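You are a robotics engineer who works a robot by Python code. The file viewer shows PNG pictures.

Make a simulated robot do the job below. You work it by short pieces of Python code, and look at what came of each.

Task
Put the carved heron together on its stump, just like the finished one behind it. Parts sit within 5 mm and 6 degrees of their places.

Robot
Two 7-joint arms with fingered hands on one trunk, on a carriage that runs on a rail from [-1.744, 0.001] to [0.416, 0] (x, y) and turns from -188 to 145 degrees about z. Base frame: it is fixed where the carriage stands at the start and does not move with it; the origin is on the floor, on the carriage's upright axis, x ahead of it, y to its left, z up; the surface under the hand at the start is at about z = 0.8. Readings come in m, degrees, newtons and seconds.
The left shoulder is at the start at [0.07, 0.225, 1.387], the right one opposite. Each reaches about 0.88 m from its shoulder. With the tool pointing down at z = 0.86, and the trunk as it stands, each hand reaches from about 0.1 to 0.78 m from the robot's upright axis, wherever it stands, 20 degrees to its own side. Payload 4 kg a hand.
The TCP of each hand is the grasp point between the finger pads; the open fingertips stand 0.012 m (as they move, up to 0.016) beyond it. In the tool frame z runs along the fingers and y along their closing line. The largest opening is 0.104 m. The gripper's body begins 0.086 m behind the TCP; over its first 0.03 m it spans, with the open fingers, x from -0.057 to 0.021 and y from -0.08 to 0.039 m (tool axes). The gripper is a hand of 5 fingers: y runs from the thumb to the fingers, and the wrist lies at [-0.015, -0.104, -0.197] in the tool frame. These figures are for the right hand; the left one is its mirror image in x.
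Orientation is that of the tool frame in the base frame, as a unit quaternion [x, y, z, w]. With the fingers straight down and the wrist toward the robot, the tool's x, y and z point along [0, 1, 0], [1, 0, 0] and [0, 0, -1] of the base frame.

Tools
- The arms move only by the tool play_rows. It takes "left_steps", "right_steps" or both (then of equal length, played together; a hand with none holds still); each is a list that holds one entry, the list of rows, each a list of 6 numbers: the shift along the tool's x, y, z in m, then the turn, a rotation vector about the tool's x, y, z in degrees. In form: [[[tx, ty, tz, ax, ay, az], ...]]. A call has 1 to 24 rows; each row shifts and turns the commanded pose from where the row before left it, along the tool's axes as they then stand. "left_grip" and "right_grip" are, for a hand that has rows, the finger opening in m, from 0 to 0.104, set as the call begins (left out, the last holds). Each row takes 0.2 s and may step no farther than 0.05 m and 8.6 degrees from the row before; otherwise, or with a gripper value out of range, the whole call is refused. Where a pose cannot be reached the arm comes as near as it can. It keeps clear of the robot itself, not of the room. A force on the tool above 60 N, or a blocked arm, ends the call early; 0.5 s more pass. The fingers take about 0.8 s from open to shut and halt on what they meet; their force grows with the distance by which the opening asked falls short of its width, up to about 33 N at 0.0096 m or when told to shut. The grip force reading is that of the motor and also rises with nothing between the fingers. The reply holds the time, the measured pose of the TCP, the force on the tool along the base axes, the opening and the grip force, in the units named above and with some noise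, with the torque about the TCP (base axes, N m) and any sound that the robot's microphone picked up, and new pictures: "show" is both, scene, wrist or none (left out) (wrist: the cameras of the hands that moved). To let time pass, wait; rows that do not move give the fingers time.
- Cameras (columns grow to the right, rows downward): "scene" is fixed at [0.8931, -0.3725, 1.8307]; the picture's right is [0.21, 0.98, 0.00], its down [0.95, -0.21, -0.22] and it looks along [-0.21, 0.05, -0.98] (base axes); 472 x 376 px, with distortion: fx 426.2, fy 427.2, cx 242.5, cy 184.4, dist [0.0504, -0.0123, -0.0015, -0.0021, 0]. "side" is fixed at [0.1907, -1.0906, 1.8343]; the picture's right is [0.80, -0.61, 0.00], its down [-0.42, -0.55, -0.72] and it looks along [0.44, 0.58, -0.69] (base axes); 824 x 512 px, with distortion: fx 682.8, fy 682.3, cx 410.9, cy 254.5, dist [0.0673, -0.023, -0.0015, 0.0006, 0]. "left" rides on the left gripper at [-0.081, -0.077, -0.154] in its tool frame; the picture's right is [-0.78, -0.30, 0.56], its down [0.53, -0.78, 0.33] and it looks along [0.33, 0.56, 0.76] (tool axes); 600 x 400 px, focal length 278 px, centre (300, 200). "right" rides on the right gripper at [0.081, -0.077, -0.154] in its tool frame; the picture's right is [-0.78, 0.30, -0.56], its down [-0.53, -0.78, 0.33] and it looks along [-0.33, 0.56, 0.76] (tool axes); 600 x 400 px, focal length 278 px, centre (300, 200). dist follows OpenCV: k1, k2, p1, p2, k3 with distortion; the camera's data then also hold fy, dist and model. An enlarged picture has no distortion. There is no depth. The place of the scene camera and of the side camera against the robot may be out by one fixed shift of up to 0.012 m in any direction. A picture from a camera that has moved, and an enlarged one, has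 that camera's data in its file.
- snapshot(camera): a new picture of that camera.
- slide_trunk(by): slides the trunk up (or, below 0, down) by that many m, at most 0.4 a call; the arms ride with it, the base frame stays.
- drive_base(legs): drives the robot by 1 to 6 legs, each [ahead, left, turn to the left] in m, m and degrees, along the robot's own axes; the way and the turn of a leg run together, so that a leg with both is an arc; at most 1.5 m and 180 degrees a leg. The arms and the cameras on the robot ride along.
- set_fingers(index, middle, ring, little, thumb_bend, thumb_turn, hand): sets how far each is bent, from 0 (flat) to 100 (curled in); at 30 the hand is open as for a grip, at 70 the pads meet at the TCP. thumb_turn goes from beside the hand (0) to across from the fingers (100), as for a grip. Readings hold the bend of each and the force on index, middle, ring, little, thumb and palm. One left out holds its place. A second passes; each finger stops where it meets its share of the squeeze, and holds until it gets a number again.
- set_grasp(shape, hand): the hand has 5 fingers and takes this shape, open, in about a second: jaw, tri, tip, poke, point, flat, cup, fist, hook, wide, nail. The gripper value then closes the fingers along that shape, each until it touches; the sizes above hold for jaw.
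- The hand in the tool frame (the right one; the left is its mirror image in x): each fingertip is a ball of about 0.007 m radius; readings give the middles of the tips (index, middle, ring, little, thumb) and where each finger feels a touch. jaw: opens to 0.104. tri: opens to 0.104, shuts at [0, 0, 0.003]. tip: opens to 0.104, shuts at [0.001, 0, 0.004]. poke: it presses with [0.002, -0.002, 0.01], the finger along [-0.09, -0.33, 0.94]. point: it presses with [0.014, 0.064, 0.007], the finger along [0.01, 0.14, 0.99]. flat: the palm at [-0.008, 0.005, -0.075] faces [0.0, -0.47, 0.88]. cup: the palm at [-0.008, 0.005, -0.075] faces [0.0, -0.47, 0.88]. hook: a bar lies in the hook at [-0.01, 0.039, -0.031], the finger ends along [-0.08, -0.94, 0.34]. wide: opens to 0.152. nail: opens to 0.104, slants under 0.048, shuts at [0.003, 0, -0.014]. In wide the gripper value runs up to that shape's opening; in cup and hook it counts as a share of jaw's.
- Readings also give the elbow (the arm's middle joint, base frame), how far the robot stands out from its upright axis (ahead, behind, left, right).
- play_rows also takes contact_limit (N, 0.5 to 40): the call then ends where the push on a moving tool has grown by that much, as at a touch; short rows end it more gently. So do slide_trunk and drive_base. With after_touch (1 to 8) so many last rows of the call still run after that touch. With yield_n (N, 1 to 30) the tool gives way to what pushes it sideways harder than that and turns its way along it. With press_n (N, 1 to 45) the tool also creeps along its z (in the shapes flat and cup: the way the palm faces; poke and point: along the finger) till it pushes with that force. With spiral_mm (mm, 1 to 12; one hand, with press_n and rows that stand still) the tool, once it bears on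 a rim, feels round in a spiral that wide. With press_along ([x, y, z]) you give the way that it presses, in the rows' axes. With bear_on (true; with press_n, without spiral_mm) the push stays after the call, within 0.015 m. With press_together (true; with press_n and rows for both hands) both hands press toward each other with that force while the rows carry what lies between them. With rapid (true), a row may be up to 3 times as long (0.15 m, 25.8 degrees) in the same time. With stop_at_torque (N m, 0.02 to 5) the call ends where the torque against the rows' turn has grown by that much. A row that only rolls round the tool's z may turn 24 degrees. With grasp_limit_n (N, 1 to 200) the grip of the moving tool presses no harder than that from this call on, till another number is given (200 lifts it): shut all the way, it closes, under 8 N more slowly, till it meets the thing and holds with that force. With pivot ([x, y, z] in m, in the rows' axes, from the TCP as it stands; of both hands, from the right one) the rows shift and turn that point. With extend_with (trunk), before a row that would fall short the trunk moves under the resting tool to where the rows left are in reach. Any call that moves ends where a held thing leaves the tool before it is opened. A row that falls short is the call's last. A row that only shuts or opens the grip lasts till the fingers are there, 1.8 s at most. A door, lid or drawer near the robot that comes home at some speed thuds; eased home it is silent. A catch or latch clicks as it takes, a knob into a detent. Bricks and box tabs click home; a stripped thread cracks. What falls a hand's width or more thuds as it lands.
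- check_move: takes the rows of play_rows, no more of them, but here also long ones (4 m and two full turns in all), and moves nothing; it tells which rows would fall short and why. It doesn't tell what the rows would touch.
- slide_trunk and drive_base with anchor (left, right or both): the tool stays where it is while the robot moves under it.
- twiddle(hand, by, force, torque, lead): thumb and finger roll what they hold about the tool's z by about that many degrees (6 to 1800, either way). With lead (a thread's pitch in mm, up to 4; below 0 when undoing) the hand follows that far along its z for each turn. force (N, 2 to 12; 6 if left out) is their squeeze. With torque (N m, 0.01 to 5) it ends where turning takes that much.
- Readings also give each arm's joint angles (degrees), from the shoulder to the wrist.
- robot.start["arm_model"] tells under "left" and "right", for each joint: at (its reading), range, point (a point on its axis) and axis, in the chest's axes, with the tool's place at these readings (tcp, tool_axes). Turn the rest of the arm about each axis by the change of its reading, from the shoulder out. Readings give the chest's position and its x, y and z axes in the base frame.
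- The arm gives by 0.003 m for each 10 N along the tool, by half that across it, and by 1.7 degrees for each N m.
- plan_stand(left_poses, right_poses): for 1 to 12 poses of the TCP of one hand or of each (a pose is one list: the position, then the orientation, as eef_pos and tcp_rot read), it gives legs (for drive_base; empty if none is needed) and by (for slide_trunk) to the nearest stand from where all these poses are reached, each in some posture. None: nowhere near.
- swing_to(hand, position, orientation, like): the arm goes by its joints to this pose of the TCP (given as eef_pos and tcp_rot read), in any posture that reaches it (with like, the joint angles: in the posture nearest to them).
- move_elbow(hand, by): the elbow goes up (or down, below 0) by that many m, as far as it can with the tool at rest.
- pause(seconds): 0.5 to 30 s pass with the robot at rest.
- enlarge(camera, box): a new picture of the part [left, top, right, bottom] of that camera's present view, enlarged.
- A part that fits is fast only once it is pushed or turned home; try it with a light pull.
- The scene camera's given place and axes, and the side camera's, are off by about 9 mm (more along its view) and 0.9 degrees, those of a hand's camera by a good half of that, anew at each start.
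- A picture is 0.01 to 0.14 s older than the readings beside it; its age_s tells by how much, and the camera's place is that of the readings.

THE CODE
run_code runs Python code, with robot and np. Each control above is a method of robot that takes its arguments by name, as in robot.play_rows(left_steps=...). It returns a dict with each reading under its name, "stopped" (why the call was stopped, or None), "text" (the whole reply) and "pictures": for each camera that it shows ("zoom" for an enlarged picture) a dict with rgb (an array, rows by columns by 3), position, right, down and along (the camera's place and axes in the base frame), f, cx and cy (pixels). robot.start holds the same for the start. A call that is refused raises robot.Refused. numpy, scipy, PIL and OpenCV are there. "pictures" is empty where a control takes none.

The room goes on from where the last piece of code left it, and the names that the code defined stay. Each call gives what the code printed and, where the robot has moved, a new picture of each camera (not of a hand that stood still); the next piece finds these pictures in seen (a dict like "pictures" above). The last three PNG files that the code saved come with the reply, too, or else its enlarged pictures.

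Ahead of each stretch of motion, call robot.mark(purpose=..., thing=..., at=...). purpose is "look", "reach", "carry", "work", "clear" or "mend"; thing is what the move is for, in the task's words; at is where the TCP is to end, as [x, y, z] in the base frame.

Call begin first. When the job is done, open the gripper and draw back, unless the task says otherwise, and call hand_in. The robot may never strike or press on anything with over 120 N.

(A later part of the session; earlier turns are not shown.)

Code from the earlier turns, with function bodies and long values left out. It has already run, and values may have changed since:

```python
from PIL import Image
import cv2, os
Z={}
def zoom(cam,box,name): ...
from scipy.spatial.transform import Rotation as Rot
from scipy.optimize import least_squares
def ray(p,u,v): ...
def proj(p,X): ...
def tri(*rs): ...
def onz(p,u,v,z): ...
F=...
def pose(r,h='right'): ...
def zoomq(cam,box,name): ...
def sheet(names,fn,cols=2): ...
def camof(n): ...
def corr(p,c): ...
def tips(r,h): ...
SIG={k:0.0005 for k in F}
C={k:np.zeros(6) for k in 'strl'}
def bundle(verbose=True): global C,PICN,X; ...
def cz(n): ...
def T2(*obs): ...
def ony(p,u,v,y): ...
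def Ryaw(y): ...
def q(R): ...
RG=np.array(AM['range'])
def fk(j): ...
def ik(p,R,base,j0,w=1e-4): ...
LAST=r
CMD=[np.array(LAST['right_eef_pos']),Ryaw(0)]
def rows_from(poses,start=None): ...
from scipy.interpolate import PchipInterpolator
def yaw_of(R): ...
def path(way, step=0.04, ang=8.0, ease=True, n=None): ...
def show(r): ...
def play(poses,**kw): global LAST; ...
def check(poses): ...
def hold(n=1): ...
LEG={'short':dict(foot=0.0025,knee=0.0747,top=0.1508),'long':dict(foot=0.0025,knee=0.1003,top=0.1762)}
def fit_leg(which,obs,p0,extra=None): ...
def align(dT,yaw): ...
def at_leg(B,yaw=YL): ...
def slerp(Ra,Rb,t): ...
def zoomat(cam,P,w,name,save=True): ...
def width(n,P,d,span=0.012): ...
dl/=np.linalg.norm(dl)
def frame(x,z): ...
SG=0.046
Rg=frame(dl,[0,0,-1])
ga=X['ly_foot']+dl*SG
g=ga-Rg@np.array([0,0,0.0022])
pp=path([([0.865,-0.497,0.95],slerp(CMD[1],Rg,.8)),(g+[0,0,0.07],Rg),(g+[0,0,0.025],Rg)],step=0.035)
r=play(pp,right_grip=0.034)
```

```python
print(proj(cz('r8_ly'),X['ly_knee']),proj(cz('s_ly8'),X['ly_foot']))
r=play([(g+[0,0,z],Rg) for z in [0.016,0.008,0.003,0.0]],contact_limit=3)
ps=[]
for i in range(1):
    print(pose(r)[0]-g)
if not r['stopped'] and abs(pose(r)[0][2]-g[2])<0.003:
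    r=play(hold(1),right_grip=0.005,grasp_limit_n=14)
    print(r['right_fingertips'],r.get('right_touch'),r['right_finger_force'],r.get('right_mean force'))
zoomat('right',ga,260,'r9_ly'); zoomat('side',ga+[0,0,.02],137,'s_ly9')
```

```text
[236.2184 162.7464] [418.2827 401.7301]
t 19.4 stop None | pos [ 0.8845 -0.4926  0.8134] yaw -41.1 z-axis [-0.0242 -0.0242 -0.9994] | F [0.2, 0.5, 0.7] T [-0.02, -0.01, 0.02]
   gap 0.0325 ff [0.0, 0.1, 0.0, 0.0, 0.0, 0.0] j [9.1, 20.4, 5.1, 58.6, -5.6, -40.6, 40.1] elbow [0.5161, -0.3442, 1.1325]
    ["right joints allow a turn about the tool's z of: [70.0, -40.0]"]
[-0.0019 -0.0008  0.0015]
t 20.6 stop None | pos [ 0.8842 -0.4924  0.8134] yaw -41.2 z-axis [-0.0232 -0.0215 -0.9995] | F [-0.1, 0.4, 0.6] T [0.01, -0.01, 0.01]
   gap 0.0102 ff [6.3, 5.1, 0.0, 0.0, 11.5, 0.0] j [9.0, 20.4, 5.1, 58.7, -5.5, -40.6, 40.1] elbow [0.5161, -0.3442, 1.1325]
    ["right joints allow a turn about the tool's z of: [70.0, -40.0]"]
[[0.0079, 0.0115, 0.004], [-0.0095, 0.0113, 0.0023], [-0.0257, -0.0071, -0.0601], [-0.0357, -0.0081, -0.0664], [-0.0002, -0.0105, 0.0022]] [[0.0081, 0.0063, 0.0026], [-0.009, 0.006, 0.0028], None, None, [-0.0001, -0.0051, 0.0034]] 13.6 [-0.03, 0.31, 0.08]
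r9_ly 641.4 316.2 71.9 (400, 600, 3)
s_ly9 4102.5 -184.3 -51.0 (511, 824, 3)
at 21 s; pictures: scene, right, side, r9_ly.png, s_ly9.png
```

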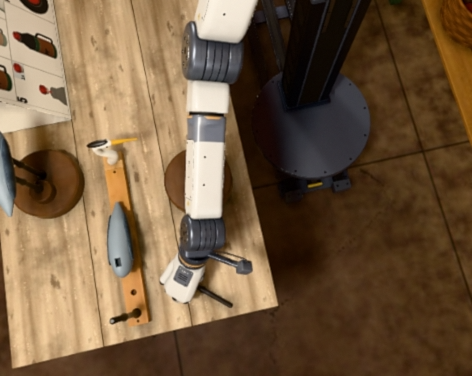

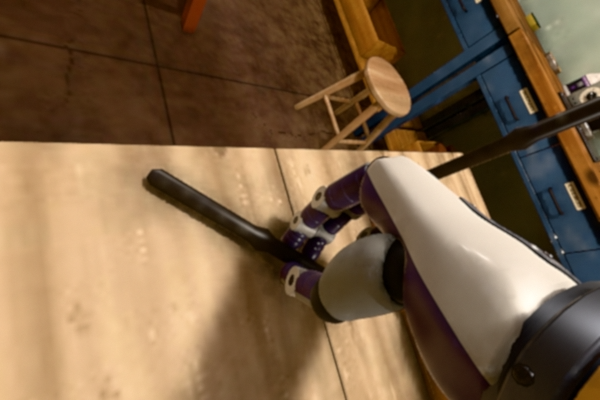

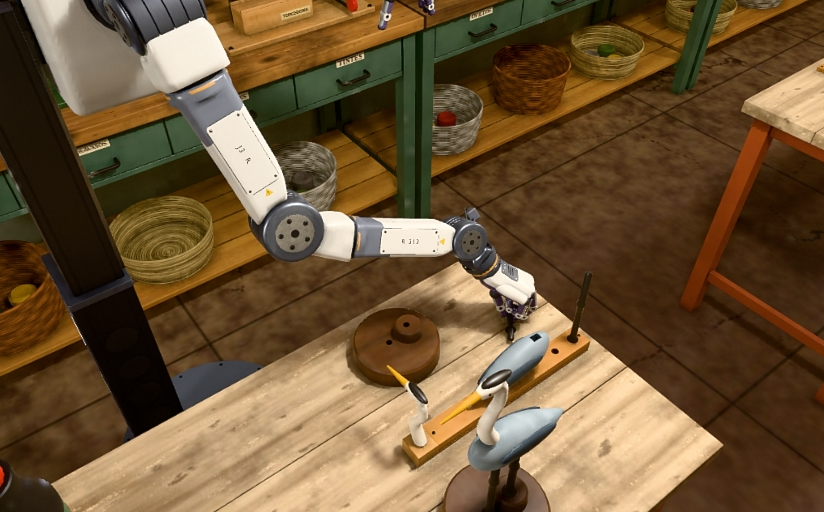

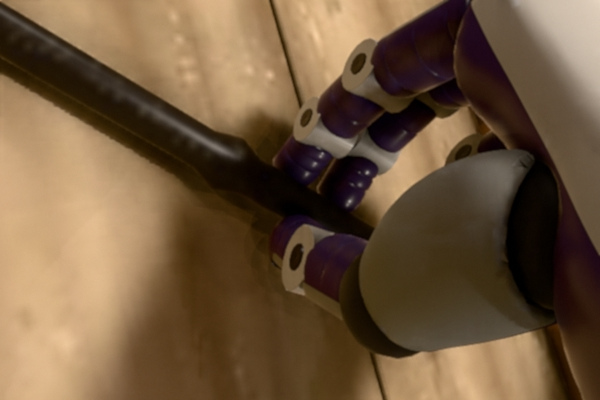

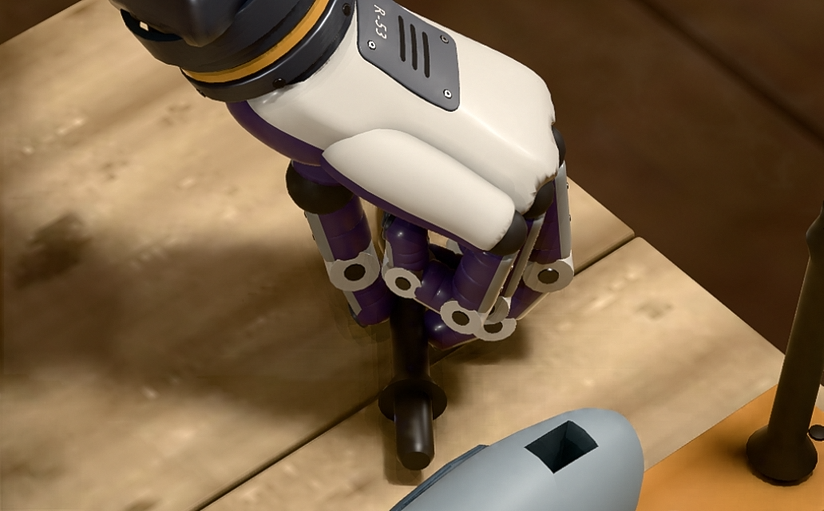

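```python
H1=X['hole_hi'].copy(); H2=X['hole_lo'].copy()
LEG['short'].update(foot=0.0,knee=0.0725,top=0.149)
pm,Rm=pose(LAST)
bT=np.array([-0.0440,0.0005,0.003]); dT=np.array([1.,0,0])
print('foot in tool from pictures',Rm.T@(X['ly_foot']-pm))
def Rside(phi):
    return frame([0,0,1],[np.cos(np.radians(phi)),np.sin(np.radians(phi)),0])
def at_leg(B,phi,up=(0,0,1.)):
    R=Rside(phi); v=R@dT; up=np.array(up,float);up/=np.linalg.norm(up); ax=np.cross(v,up); s_=np.linalg.norm(ax)
    R=(Rot.from_rotvec(ax/max(s_,1e-9)*np.arctan2(s_,v@up)).as_matrix())@R
    return (np.array(B,float)-R@bT,R)
PHI=-28
pe,Re=at_leg(H1+[0,0,0.025+0.012],PHI); Rs=CMD[1]; p0=CMD[0].copy()
lift=[(p0+[0,0,z],Rs) for z in [0.006,0.015,0.028]]
save=[CMD[0].copy(),CMD[1].copy()]; CMD[0]=lift[-1][0]
pp=lift+path([(p0+[-0.02,0.012,0.09],slerp(Rs,Re,.15)),([0.765,-0.44,0.985],slerp(Rs,Re,.65)),(pe+[0.008,0,0.025],Re),(pe,Re)],step=0.025,ang=7.5)
CMD[0],CMD[1]=save
j=np.array(LAST['right_joint angles'])
for p_,R_ in pp[::2]+pp[-1:]:
    j,e,pts=ik(p_,R_,(0.376,0,1.443),j)
    print(p_.round(3),'peg',(p_+R_@(bT-0.025*dT)).round(3),'wrist',pts[5].round(2),'elbow',pts[3].round(2),j.round())
check(pp)
```

```text
foot in tool from pictures [-0.0441  0.0014  0.0032]
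[ 0.886 -0.492  0.818] peg [ 0.841 -0.544  0.817] wrist [ 0.8  -0.43  1.02] elbow [ 0.52 -0.41  1.17] [ 11.  34. -22.  60.   3. -42.  63.]
[ 0.886 -0.492  0.84 ] peg [ 0.841 -0.544  0.839] wrist [ 0.8  -0.43  1.04] elbow [ 0.51 -0.42  1.17] [ 10.  37. -22.  65.   5. -46.  63.]
[ 0.875 -0.485  0.882] peg [ 0.826 -0.532  0.872] wrist [ 0.77 -0.42  1.07] elbow [ 0.46 -0.41  1.16] [ -1.  33.  -7.  80.  -3. -48.  66.]
[ 0.858 -0.475  0.916] peg [ 0.806 -0.517  0.895] wrist [ 0.72 -0.4   1.08] elbow [ 0.41 -0.37  1.14] [-10.  26.   4.  91. -12. -46.  74.]
[ 0.833 -0.463  0.947] peg [ 0.782 -0.496  0.913] wrist [ 0.68 -0.38  1.08] elbow [ 0.36 -0.33  1.13] [-18.  17.  11. 100. -26. -40.  89.]
[ 0.802 -0.45   0.973] peg [ 0.757 -0.474  0.926] wrist [ 0.63 -0.34  1.07] elbow [ 0.32 -0.28  1.13] [-25.   8.  14. 105. -46. -34. 112.]
[ 0.769 -0.441  0.985] peg [ 0.734 -0.457  0.927] wrist [ 0.6  -0.31  1.05] elbow [ 0.3  -0.25  1.14] [-30.   4.  12. 105. -73. -35. 149.]
[ 0.735 -0.435  0.984] peg [ 0.712 -0.444  0.919] wrist [ 0.58 -0.28  1.03] elbow [ 0.29 -0.21  1.14] [-31.  -3.  12. 104. -90. -40. 172.]
[ 0.701 -0.431  0.979] peg [ 0.692 -0.436  0.91 ] wrist [ 0.57 -0.27  1.04] elbow [ 0.3  -0.14  1.15] [-30. -17.  22. 108. -90. -34. 172.]
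[ 0.68  -0.43   0.968] peg [ 0.682 -0.432  0.899] wrist [ 0.57 -0.27  1.05] elbow [ 0.31 -0.1   1.16] [-28. -23.  27. 110. -85. -30. 172.]
[ 0.674 -0.43   0.947] peg [ 0.677 -0.432  0.878] wrist [ 0.56 -0.27  1.04] elbow [ 0.31 -0.1   1.15] [-28. -23.  29. 107. -84. -28. 172.]
20 rows: right hand would fall short: row 15, 16, 17, 18, 19, 20 (row 15: joint 7 at its end (1 is at the shoulder); short by 0.009 m and 4.0 degrees; another posture of the arm reaches the last pose; with extend_with the robot looks for a place from which the rows are in reach)
right fingertips at the last pose, as now bent (base frame): [[0.671, -0.442, 0.957], [0.67, -0.442, 0.94], [0.623, -0.397, 0.924], [0.618, -0.393, 0.913], [0.679, -0.423, 0.949]]
at 21 s; pictures: scene, side
```

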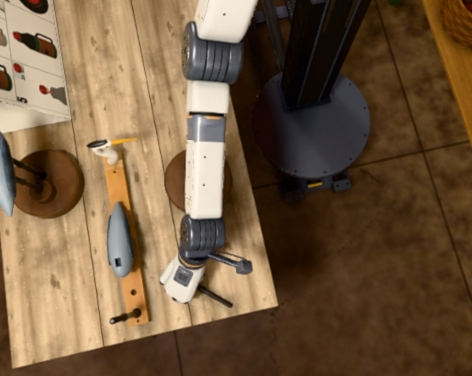

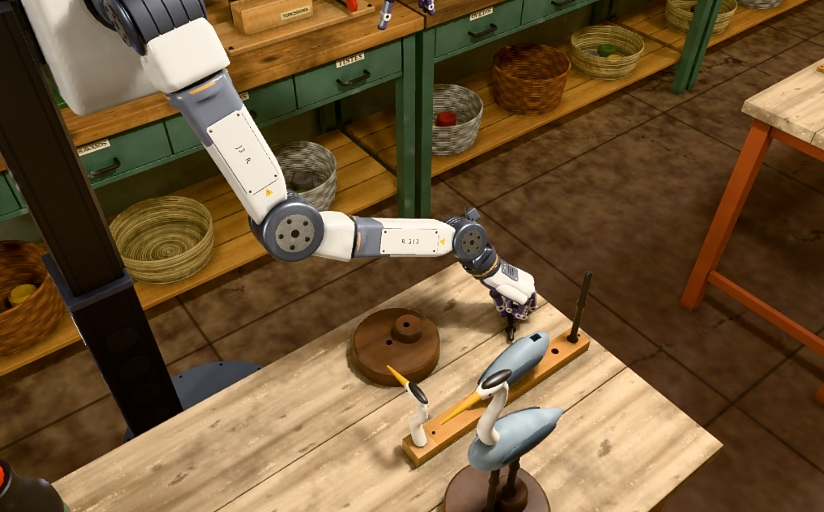

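```python
BASE=(0.376,0,1.443)
def ik_el(p,R,j0,j3=None,w=1e-3):
    o=np.array([BASE[0],0,BASE[2]])
    def f(j):
        a,B,_=fk(j)
        return np.concatenate([(a+o-p),0.2*Rot.from_matrix(B@R.T).as_rotvec(),[w*np.radians(j[2]-j3)]])
    s=least_squares(f,np.clip(j0,RG[:,0]+1,RG[:,1]-1),bounds=(RG[:,0],RG[:,1]))
    return s.x,np.linalg.norm(s.fun[:6]),fk(s.x)[2]+o
for phi in [-40,-28,-10,10,30,50]:
    pe,Re=at_leg(H1+[0,0,0.02],phi)
    for j3 in [-25,0,25]:
        j,e,pts=ik_el(pe,Re,[-20,15,j3,80,20,60,70],j3)
        print(phi,j.round(),'%.4f'%e,'elbow',pts[3].round(2),'wrist',pts[5].round(2))
```

```text
-40 [-17.  17. -25.  75. 106.  98.  38.] 0.0000 elbow [ 0.37 -0.32  1.12] wrist [ 0.59 -0.22  0.92]
-40 [-21.  -0.   0.  75.  82.  80.  36.] 0.0000 elbow [ 0.34 -0.22  1.12] wrist [ 0.59 -0.22  0.92]
-40 [-17. -18.  25.  75.  56.  62.  44.] 0.0000 elbow [ 0.37 -0.13  1.13] wrist [ 0.59 -0.22  0.92]
-28 [-23.  21. -25.  78. 100.  90.  41.] 0.0000 elbow [ 0.34 -0.34  1.14] wrist [ 0.55 -0.25  0.92]
-28 [-27.   3.   0.  78.  76.  70.  42.] 0.0000 elbow [ 0.31 -0.24  1.13] wrist [ 0.55 -0.25  0.92]
-28 [-23. -15.  25.  78.  48.  53.  52.] 0.0000 elbow [ 0.34 -0.14  1.13] wrist [ 0.55 -0.25  0.92]
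-10 [-29.  27. -25.  79.  90.  78.  50.] 0.0000 elbow [ 0.31 -0.37  1.17] wrist [ 0.5  -0.29  0.92]
-10 [-33.   9.   0.  79.  66.  59.  54.] 0.0000 elbow [ 0.28 -0.28  1.15] wrist [ 0.5  -0.29  0.92]
-10 [-29.  -9.  25.  79.  31.  44.  71.] 0.0000 elbow [ 0.3  -0.18  1.14] wrist [ 0.5  -0.29  0.92]
10 [-32.  35. -25.  76.  76.  69.  64.] 0.0000 elbow [ 0.31 -0.41  1.19] wrist [ 0.46 -0.36  0.92]
10 [-36.  18.   0.  76.  49.  53.  74.] 0.0000 elbow [ 0.27 -0.33  1.17] wrist [ 0.46 -0.36  0.92]
10 [-32.   0.  25.  76.   8.  43.  97.] 0.0000 elbow [ 0.28 -0.23  1.15] wrist [ 0.46 -0.36  0.92]
30 [-31.  41. -25.  68.  56.  65.  84.] 0.0000 elbow [ 0.32 -0.44  1.21] wrist [ 0.45 -0.44  0.92]
30 [-35.  27.   0.  68.  27.  55.  97.] 0.0000 elbow [ 0.29 -0.38  1.18] wrist [ 0.45 -0.44  0.92]
30 [-31.  11.  25.  68. -12.  52. 119.] 0.0000 elbow [ 0.29 -0.3   1.15] wrist [ 0.45 -0.44  0.92]
50 [-25.  44. -25.  55.  31.  70. 105.] 0.0000 elbow [ 0.36 -0.46  1.21] wrist [ 0.47 -0.52  0.92]
50 [-28.  33.  -0.  55.   4.  66. 117.] 0.0000 elbow [ 0.33 -0.41  1.18] wrist [ 0.47 -0.52  0.92]
50 [-25.  20.  25.  55. -28.  69. 132.] 0.0000 elbow [ 0.33 -0.35  1.15] wrist [ 0.47 -0.52  0.92]
at 21 s; pictures: none, as the robot has not moved
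```

```python
PHI=-25
pe,Re=at_leg(H1+[0,0,0.025+0.012],PHI)
Rs=CMD[1]; p0=CMD[0].copy()
pA,RA=p0+[-0.03,0.02,0.11],Rs
jA,e,_=ik_el(pA,RA,LAST['right_joint angles'],5)
pB=pe+[0,0,0.05]
jB,e2,_=ik_el(pB,Re,[-27,3,0,85,76,70,42],0)
print(jA.round(),e,jB.round(),e2)
o=np.array([BASE[0],0,BASE[2]])
for t in np.linspace(0,1,11):
    a,B,pts=fk(jA+(jB-jA)*t); a=a+o
    print('%.1f'%t,a.round(3),'peg',(a+B@(bT-.025*dT)).round(3),'top',(a+B@(bT+.149*dT)).round(3),'wrist',(pts[5]+o).round(2))
```

```text
[ -2.  26.   5.  90.   1. -62.  43.] 6.838105316509014e-11 [-35.   5.  -0.  96.  80.  66.  32.] 5.847004463834915e-10
0.0 [ 0.856 -0.472  0.922] peg [ 0.811 -0.524  0.921] top [ 0.926 -0.393  0.915] wrist [ 0.77 -0.41  1.12]
0.1 [ 0.873 -0.417  0.909] peg [ 0.835 -0.472  0.894] top [ 0.934 -0.332  0.926] wrist [ 0.75 -0.39  1.1 ]
0.2 [ 0.884 -0.367  0.911] peg [ 0.852 -0.42   0.881] top [ 0.935 -0.284  0.951] wrist [ 0.73 -0.38  1.08]
0.3 [ 0.889 -0.329  0.926] peg [ 0.864 -0.377  0.883] top [ 0.931 -0.253  0.985] wrist [ 0.71 -0.36  1.06]
0.4 [ 0.888 -0.307  0.947] peg [ 0.869 -0.347  0.894] top [ 0.922 -0.243  1.024] wrist [ 0.69 -0.35  1.04]
0.5 [ 0.88  -0.302  0.972] peg [ 0.867 -0.333  0.911] top [ 0.905 -0.252  1.06 ] wrist [ 0.66 -0.33  1.03]
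0.6 [ 0.863 -0.314  0.993] peg [ 0.856 -0.336  0.928] top [ 0.881 -0.277  1.09 ] wrist [ 0.64 -0.31  1.01]
0.7 [ 0.835 -0.338  1.007] peg [ 0.833 -0.353  0.94 ] top [ 0.847 -0.315  1.109] wrist [ 0.62 -0.3   1.  ]
0.8 [ 0.795 -0.371  1.012] peg [ 0.796 -0.379  0.944] top [ 0.802 -0.358  1.116] wrist [ 0.59 -0.28  0.99]
0.9 [ 0.741 -0.404  1.008] peg [ 0.744 -0.408  0.939] top [ 0.745 -0.399  1.113] wrist [ 0.56 -0.27  0.99]
1.0 [ 0.674 -0.431  0.997] peg [ 0.677 -0.432  0.928] top [ 0.677 -0.432  1.102] wrist [ 0.54 -0.25  0.98]
at 21 s; pictures: none, as the robot has not moved
```

```python
robot.mark(purpose='carry',thing='short leg of the heron',at=at_leg(H1,PHI)[0].tolist())
pp=[(p0+d_,Rs) for d_ in np.array([[0,0,.005],[0,0,.015],[-.003,.002,.032],[-.01,.007,.055],[-.02,.014,.08],[-.028,.019,.1]])]
r=play(pp); print(r['right_fingertips'],r.get('right_touch'))
ok=(not r['stopped']) and r['right_finger forces'][4]>6 and abs(r['right_touch'][4][2]-0.003)<0.003
def swing(p,R,like):
    global LAST
    r=robot.swing_to(hand='right',position=[float(x) for x in p],orientation=q(R),like=[float(x) for x in like]); LAST=r
    CMD[0],CMD[1]=(np.array(p,float),R) if not r['stopped'] else pose(r)
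    show(r); return r
if ok:
    pB=pe+[0,0,0.008]
    jB,e2,_=ik_el(pB,Re,[-27,3,0,85,76,70,42],-3)
    r=swing(pB,Re,jB); print(r['right_fingertips'],r.get('right_touch'),CMD[0]-pose(r)[0])
    zoomat('right',H1+[0,0,.1],300,'r10_leg'); zoomat('side',H1+[0,0,.085],220,'s_leg10'); zoomat('scene',H1+[0,0,.1],90,'t_leg10')
```

```text
t 22.4 stop None | pos [ 0.8553 -0.4718  0.91  ] yaw -41.1 z-axis [-0.0233 -0.026  -0.9994] | F [0.1, -0.8, -0.5] T [0.04, -0.01, 0.01]
   gap 0.0093 ff [6.1, 5.4, 0.1, 0.0, 11.5, 0.1] j [-1.8, 22.8, 7.7, 88.3, -1.1, -60.4, 39.1] elbow [0.4563, -0.3588, 1.1274]
    ["right joints allow a turn about the tool's z of: [140.0, -150.0]"]
[[0.0079, 0.0115, 0.004], [-0.0095, 0.0113, 0.0023], [-0.0254, -0.0057, -0.065], [-0.0367, -0.0051, -0.0706], [-0.0002, -0.0105, 0.0022]] [[0.0079, 0.0073, 0.0032], [-0.0091, 0.0056, 0.0027], None, None, [0.0006, -0.0054, 0.0027]]
Traceback (most recent call last):
  File "code35", line 14, in <module>
    r=swing(pB,Re,jB); print(r['right_fingertips'],r.get('right_touch'),CMD[0]-pose(r)[0])
  File "code35", line 8, in swing
    r=robot.swing_to(hand='right',position=[float(x) for x in p],orientation=q(R),like=[float(x) for x in like]); LAST=r
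Refused: it found no way there; nothing moved
at 22 s; pictures: scene, right, side
```

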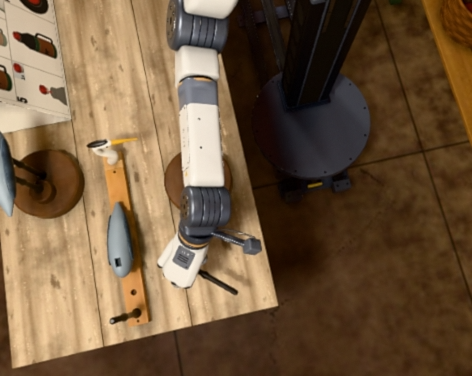

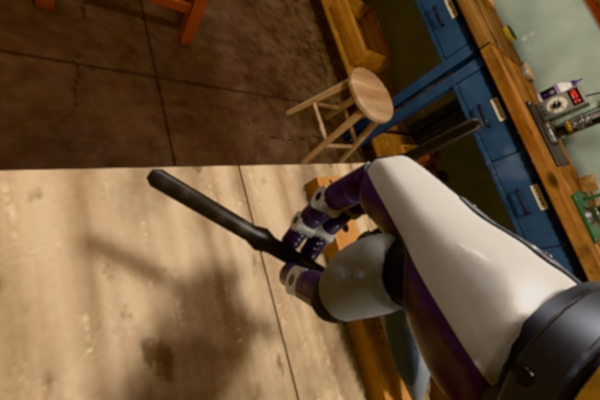

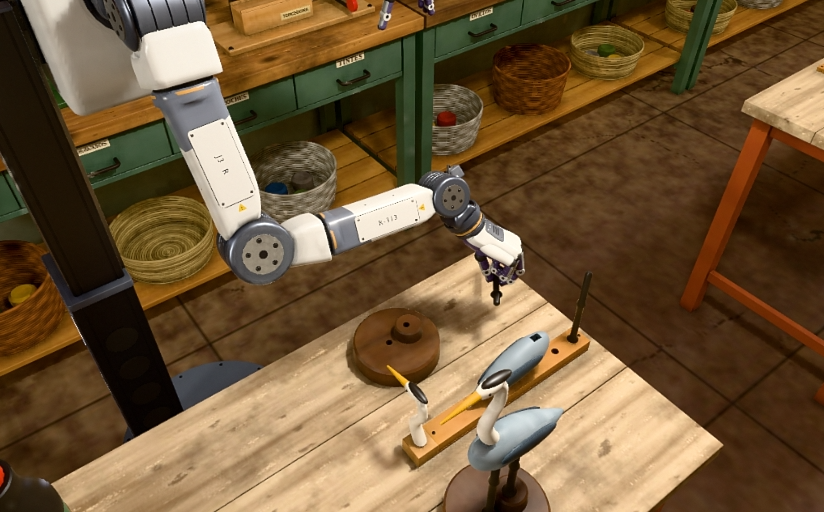

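```python
def jpath(js,step=0.035,ang=8.0):
    js=np.array(js,float); t=np.arange(len(js)); f=PchipInterpolator(t,js)
    ts=np.linspace(0,t[-1],300); P=[];Rr=[]
    for s_ in ts:
        a,B,_=fk(f(s_)); U,_,Vt=np.linalg.svd(B); P.append(a+o);Rr.append(U@Vt)
    P=np.array(P)
    d=np.array([max(np.linalg.norm(P[i+1]-P[i])/step,np.degrees(Rot.from_matrix(Rr[i].T@Rr[i+1]).magnitude())/ang) for i in range(len(P)-1)])
    c=np.r_[0,np.cumsum(d)]; N=int(np.ceil(c[-1]))
    idx=[int(np.argmin(abs(c-c[-1]*k/N))) for k in range(1,N+1)]
    return [(P[i],Rr[i]) for i in idx],[f(ts[i]) for i in idx]
jA=np.array(LAST['right_joint angles'])
for PHI in [-25,-10,5]:
    pe,Re=at_leg(H1+[0,0,0.025+0.02],PHI)
    jB,e2,_=ik_el(pe,Re,[-27,3,0,85,76,70,42],-3)
    pp,jj=jpath([jA,jB]); pp[-1]=(pe,Re)
    print(PHI,jB.round()); check(pp)
```

```text
-25 [-31.   7.  -3.  85.  80.  70.  38.]
18 rows: every row is in reach
right fingertips at the last pose, as now bent (base frame): [[0.672, -0.443, 0.965], [0.671, -0.442, 0.948], [0.616, -0.399, 0.932], [0.611, -0.397, 0.92], [0.679, -0.423, 0.957]]
-10 [-36.  13.  -3.  86.  73.  61.  48.]
16 rows: every row is in reach
right fingertips at the last pose, as now bent (base frame): [[0.674, -0.443, 0.965], [0.673, -0.443, 0.948], [0.609, -0.416, 0.932], [0.604, -0.415, 0.92], [0.676, -0.422, 0.957]]
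5 [-39.  20.  -3.  84.  62.  54.  62.]
14 rows: every row is in reach
right fingertips at the last pose, as now bent (base frame): [[0.677, -0.443, 0.965], [0.676, -0.443, 0.948], [0.607, -0.433, 0.932], [0.602, -0.434, 0.92], [0.673, -0.423, 0.957]]
at 22 s; pictures: scene, side
```

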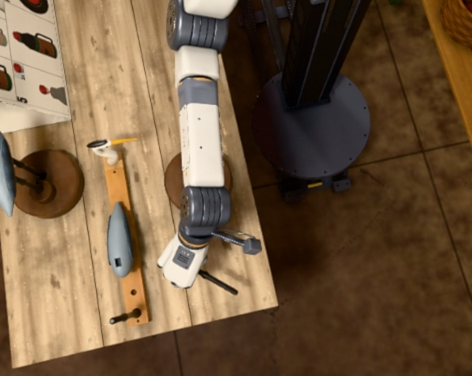

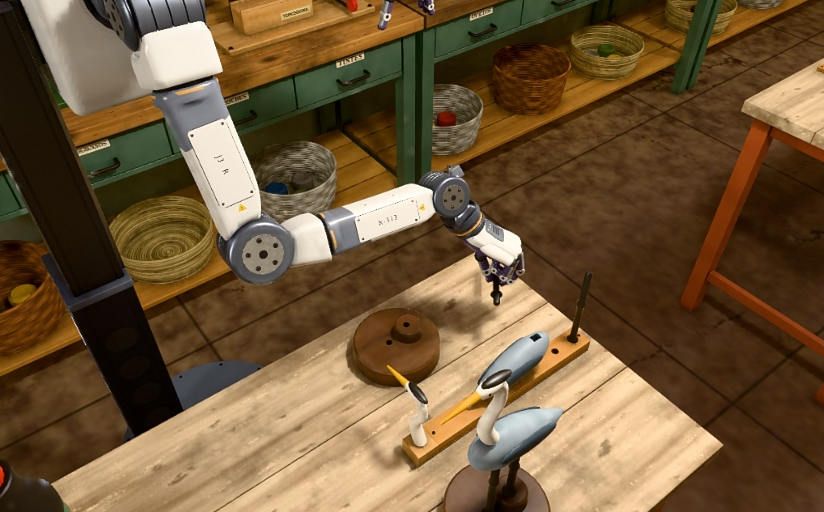

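```python
PHI=-22
pe,Re=at_leg(H1+[0,0,0.025+0.016],PHI)
jB,e2,_=ik_el(pe,Re,[-27,3,0,85,76,70,42],-3)
def midposture(jA,jB,target):
    jm=(jA+jB)/2
    def f(x):
        j=jm.copy(); j[:4]=x
        return np.r_[fk(j)[0]+o-target,2e-4*(x-jm[:4])]
    jm2=jm.copy(); jm2[:4]=least_squares(f,jm[:4]).x; return jm2
jM=midposture(jA,jB,np.array([0.79,-0.415,0.975]))
pp,jj=jpath([jA,jM,jB],step=0.03,ang=7.5); pp[-1]=(pe,Re)
for (p_,R_),j in list(zip(pp,jj))[::2]: print(p_.round(3),'peg',(p_+R_@(bT-.025*dT)).round(3),j.round(),(fk(j)[2][3]+o).round(2))
check(pp)
```

```text
[ 0.843 -0.46   0.904] peg [ 0.8   -0.513  0.895] [ -8.  22.  10.  91.   4. -52.  39.] [ 0.42 -0.36  1.13]
[ 0.812 -0.433  0.9  ] peg [ 0.774 -0.485  0.875] [-19.  21.  13.  95.  15. -35.  39.] [ 0.36 -0.35  1.14]
[ 0.79  -0.415  0.916] peg [ 0.757 -0.461  0.877] [-27.  19.  15.  98.  24. -19.  40.] [ 0.32 -0.34  1.15]
[ 0.785 -0.41   0.948] peg [ 0.759 -0.45   0.898] [-32.  18.  15.  99.  33.  -5.  40.] [ 0.29 -0.33  1.16]
[ 0.793 -0.418  0.987] peg [ 0.774 -0.451  0.929] [-33.  16.  15.  99.  41.   7.  40.] [ 0.29 -0.33  1.16]
[ 0.791 -0.43   1.017] peg [ 0.781 -0.455  0.953] [-33.  15.  14.  98.  49.  20.  40.] [ 0.29 -0.32  1.16]
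[ 0.774 -0.44   1.024] peg [ 0.771 -0.458  0.958] [-32.  13.  11.  96.  57.  34.  40.] [ 0.29 -0.31  1.15]
[ 0.739 -0.445  1.005] peg [ 0.741 -0.455  0.937] [-32.  11.   6.  92.  66.  49.  40.] [ 0.29 -0.29  1.15]
[ 0.695 -0.438  0.969] peg [ 0.698 -0.441  0.9  ] [-32.   9.  -0.  87.  75.  62.  41.] [ 0.29 -0.28  1.15]
18 rows: every row is in reach
right fingertips at the last pose, as now bent (base frame): [[0.672, -0.443, 0.961], [0.671, -0.442, 0.944], [0.614, -0.402, 0.928], [0.609, -0.4, 0.916], [0.678, -0.423, 0.953]]
at 22 s; pictures: scene, side
```

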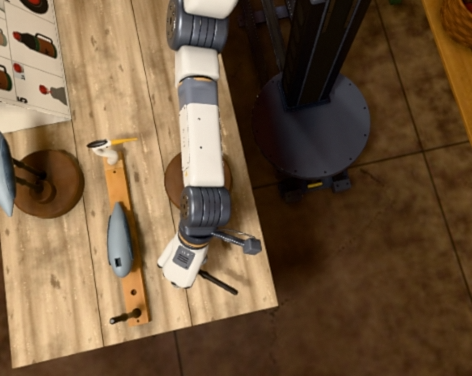

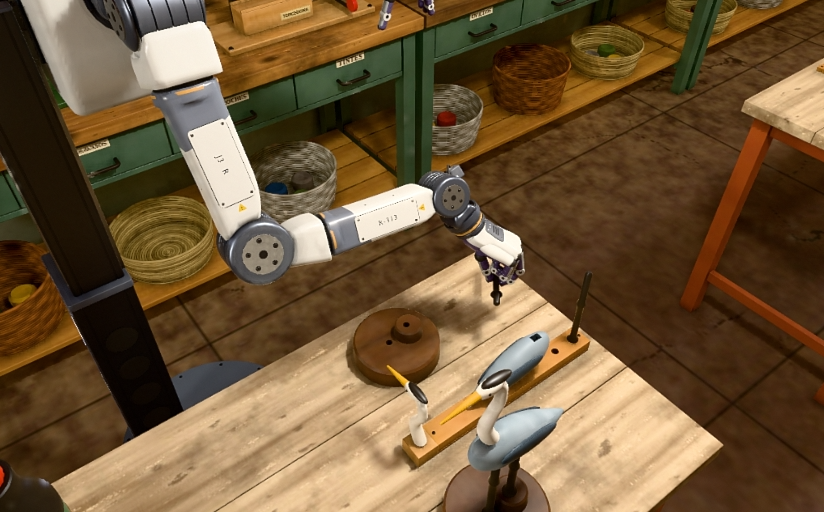

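```python
N=len(pp); tt=np.arange(1,N+1)/N
f=PchipInterpolator([0,.25,.47,.75,1],np.array([CMD[0],[0.82,-0.435,0.945],[0.79,-0.412,0.972],[0.735,-0.425,0.985],pe]))
pp2=[(f(t),R_) for t,(_,R_) in zip(tt,pp)]
res=robot.check_move(right_steps=[rows_from(pp2)])['text']; print(res)
print([ (p_+R_@(bT-.025*dT)).round(3).tolist() for p_,R_ in pp2[-6:]])
if 'every row' in res:
    r=play(pp2); print(r['right_fingertips'],r.get('right_touch'),CMD[0]-pose(r)[0])
    zoomat('right',H1+[0,0,.1],300,'r10_leg'); zoomat('side',H1+[0,0,.085],220,'s_leg10'); zoomat('scene',H1+[0,0,.1],90,'t_leg10')
```

```text
every row is in reach
right fingertips at the last pose, as now bent (base frame): [[0.672, -0.443, 0.961], [0.671, -0.443, 0.944], [0.614, -0.402, 0.928], [0.609, -0.401, 0.916], [0.678, -0.423, 0.953]]
[[0.738, -0.441, 0.918], [0.729, -0.439, 0.917], [0.718, -0.437, 0.912], [0.706, -0.435, 0.904], [0.692, -0.433, 0.894], [0.677, -0.432, 0.882]]
t 26.4 stop None | pos [ 0.6746 -0.4304  0.9512] yaw -111.9 z-axis [ 0.9277 -0.3733 -0.0067] | F [0.3, -0.1, 0.7] T [0.01, 0.02, -0.03]
   gap 0.0096 ff [6.5, 5.9, 0.0, 0.0, 12.4, 0.0] j [-31.0, -3.4, 9.9, 84.9, 64.1, 56.6, 44.6] elbow [0.289, -0.2065, 1.1423]
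    ["right joints allow a turn about the tool's z of: [230.0, -360.0]"]
[[0.0086, 0.0096, 0.0025], [-0.0077, 0.0104, 0.0028], [-0.0252, -0.0039, -0.0655], [-0.0374, -0.0053, -0.0707], [0.0002, -0.0104, 0.0027]] [[0.0077, 0.006, 0.0034], [-0.0098, 0.0062, 0.0029], None, None, [0.0, -0.0057, 0.003]] [-0.0006 -0.0003 -0.0001]
r10_leg 555.9 348.0 102.0 (400, 600, 3)
s_leg10 2561.9 434.2 114.8 (511, 824, 3)
t_leg10 2243.2 500.8 239.8 (376, 472, 3)
at 26 s; pictures: scene, right, side, r10_leg.png, s_leg10.png, t_leg10.png
```

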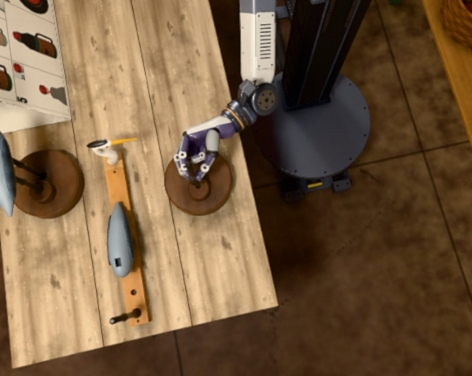

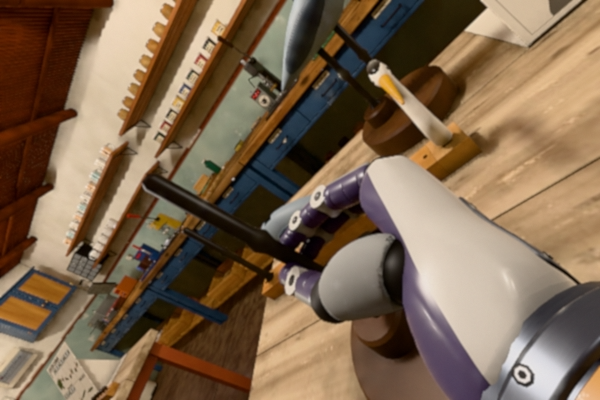

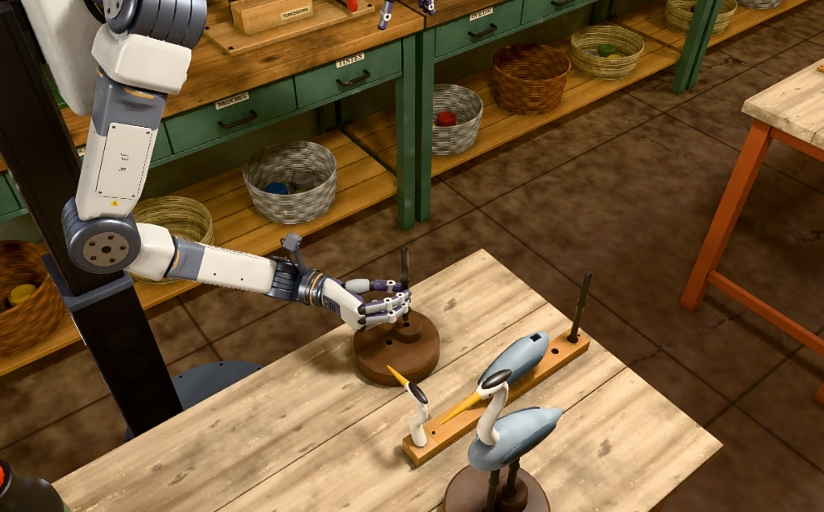

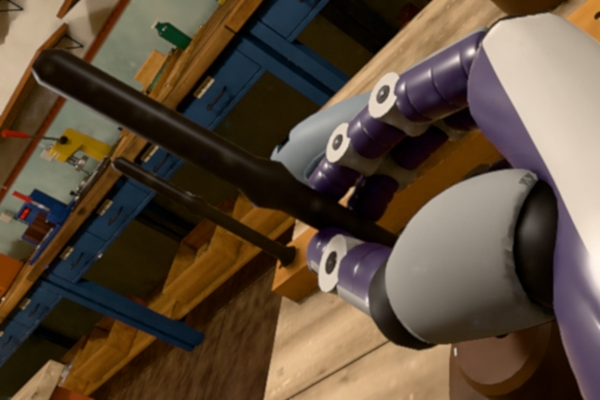

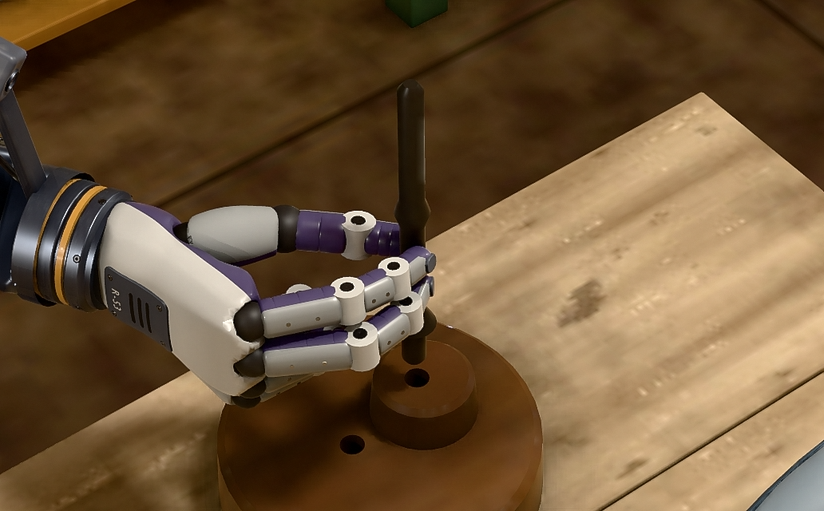

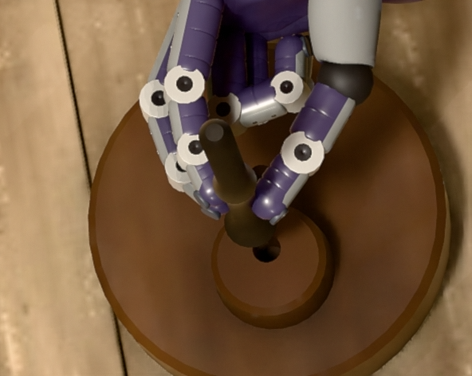

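```python
zoomat('side',H1+[0,0,.035],137,'s_peg11'); zoomat('scene',H1+[0,0,.09],78,'t_peg11')
def overlay(n,pts,fn,scale=2,box=None):
    im=Z[n]['rgb'].copy()
    im=(255*(im/255.)**0.6).astype(np.uint8)
    x0=y0=0
    if box: x0,y0,x1,y1=box; im=im[y0:y1,x0:x1]
    im=cv2.resize(im,None,fx=scale,fy=scale,interpolation=cv2.INTER_CUBIC)
    for P in pts:
        u,v=proj(cz(n),P); cv2.circle(im,(int(round((u-x0+.5)*scale-.5)),int(round((v-y0+.5)*scale-.5))),1,(0,255,0),-1)
    Image.fromarray(im).save(fn)
def ring(c,d,r,n=16):
    e1=np.cross(d,[1,0.1,0]);e1/=np.linalg.norm(e1);e2=np.cross(d,e1)
    return [c+r*(np.cos(a)*e1+np.sin(a)*e2) for a in np.linspace(0,2*np.pi,n,endpoint=False)]
def legpts(b,d,which):
    L=LEG[which]
    return ring(b-0.0245*d,d,.0033,10)+ring(b-0.021*d,d,.0052)+ring(b,d,.0105)+ring(b+L['knee']*d,d,.008)+ring(b+L['top']*d,d,.0035,10)
pm,Rm=pose(LAST); b=pm+Rm@bT; d=Rm@dT; print(b,d)
UP=np.array([0,0,1.])
overlay('s_peg11',legpts(b,d,'short')+ring(H1,UP,.006),'a.png',3,[290,40,540,400])
overlay('t_peg11',legpts(b,d,'short')+ring(H1,UP,.006),'b.png',3,[130,80,350,320])
overlay('r10_leg',legpts(b,d,'short'),'c.png',2,[0,0,450,300])
```

```text
s_peg11 4106.4 444.2 -87.5 (511, 824, 3)
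t_peg11 2587.6 541.4 238.8 (376, 472, 3)
[ 0.6769 -0.432   0.9072] [0.0072 0.     1.    ]
at 26 s; pictures: a.png, b.png, c.png
```

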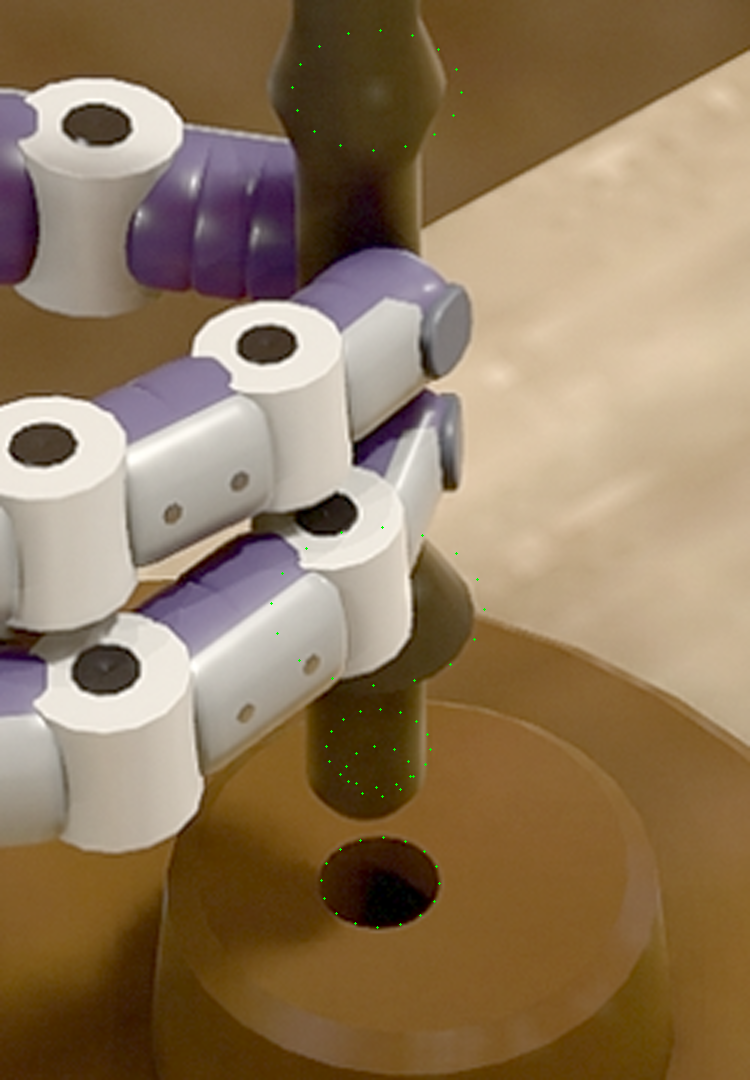

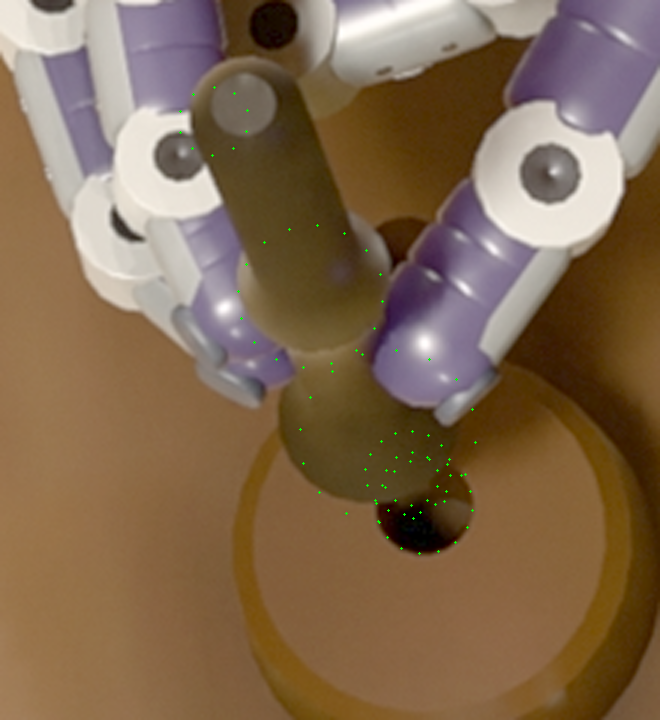

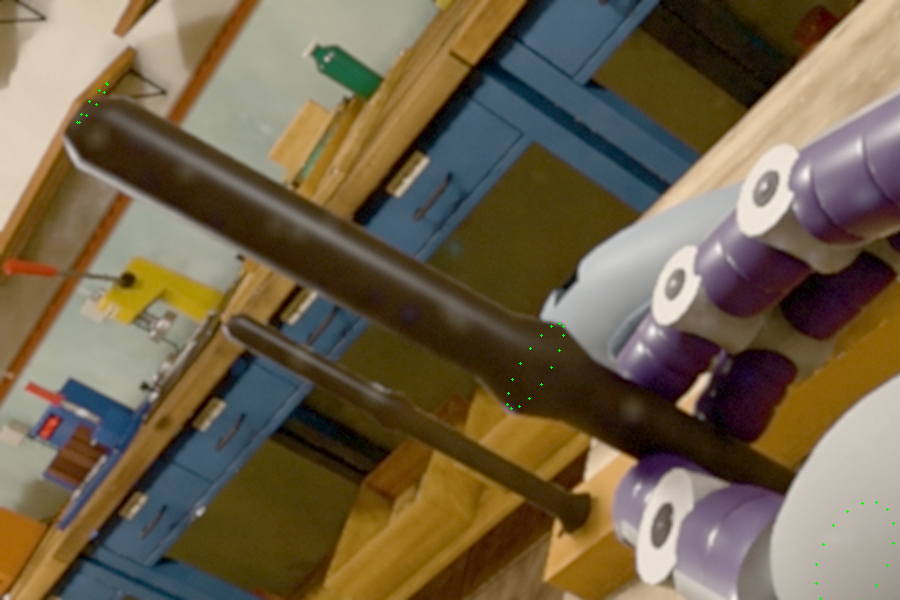

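```python
def ov(U,V,scale,x0,y0): return ((U+.5)/scale-.5+x0,(V+.5)/scale-.5+y0)
obs=[('s_peg11','knee',*ov(358,85,3,290,40),.0006),('s_peg11','foot',*ov(367,612,3,290,40),.0005),('s_peg11',-.022,*ov(367,772,3,290,40),.0004),
('t_peg11','top',*ov(244,104,3,130,80),.0003),('t_peg11','knee',*ov(313,278,3,130,80),.0005),('t_peg11','foot',*ov(368,412,3,130,80),.0005),('s_leg10','top',410.5,85,.0005)]
b,d=fit_leg('short',obs,b)
print('foot - hole',b-H1,'tip - hole',b-.025*d-H1)
bT=CMD[1].T@(b-CMD[0]); dT=CMD[1].T@d; print(bT,dT)
```

```text
base [ 0.6743 -0.4334  0.9084] lean deg [1.1569 1.8172] res [-0.2 -0.3 -0.4  1.2  0.1  0.  -0.6  0.2  0.1 -0.2  0.5  0.7 -0.5 -1.1] sd [0.2702 0.3042 0.3804 0.1525 0.1559]
foot - hole [-0.0023 -0.0012  0.0423] tip - hole [-0.0028 -0.002   0.0174]
[-0.0427  0.0024  0.0013] [ 0.9993 -0.0369  0.0068]
at 26 s; pictures: none, as the robot has not moved
```

```python
pp=path([at_leg(H1+[0,0,0.025+0.003],PHI)],n=3)
r=play(pp); print(CMD[0]-pose(r)[0])
zoomat('side',H1+[0,0,.035],137,'s_peg12',False); zoomat('scene',H1+[0,0,.09],78,'t_peg12',False)
b=CMD[0]+CMD[1]@bT; d=CMD[1]@dT
overlay('s_peg12',legpts(b,d,'short')+ring(H1,UP,.006),'a.png',3,[290,60,540,400])
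overlay('t_peg12',legpts(b,d,'short')+ring(H1,UP,.006),'b.png',3,[130,80,350,320])
```

```text
t 27.3 stop None | pos [ 0.6742 -0.4315  0.9394] yaw -112.0 z-axis [ 0.927  -0.3751 -0.0001] | F [0.5, 0.2, -0.6] T [-0.01, 0.01, -0.04]
   gap 0.0096 ff [6.6, 6.0, 0.1, 0.0, 12.4, 0.0] j [-30.3, 0.6, 5.4, 82.4, 69.8, 60.2, 45.5] elbow [0.2944, -0.2302, 1.1386]
    ["right joints allow a turn about the tool's z of: [230.0, -360.0]"]
[ 0.0012  0.0006 -0.0026]
at 27 s; pictures: scene, right, side, a.png, b.png
```

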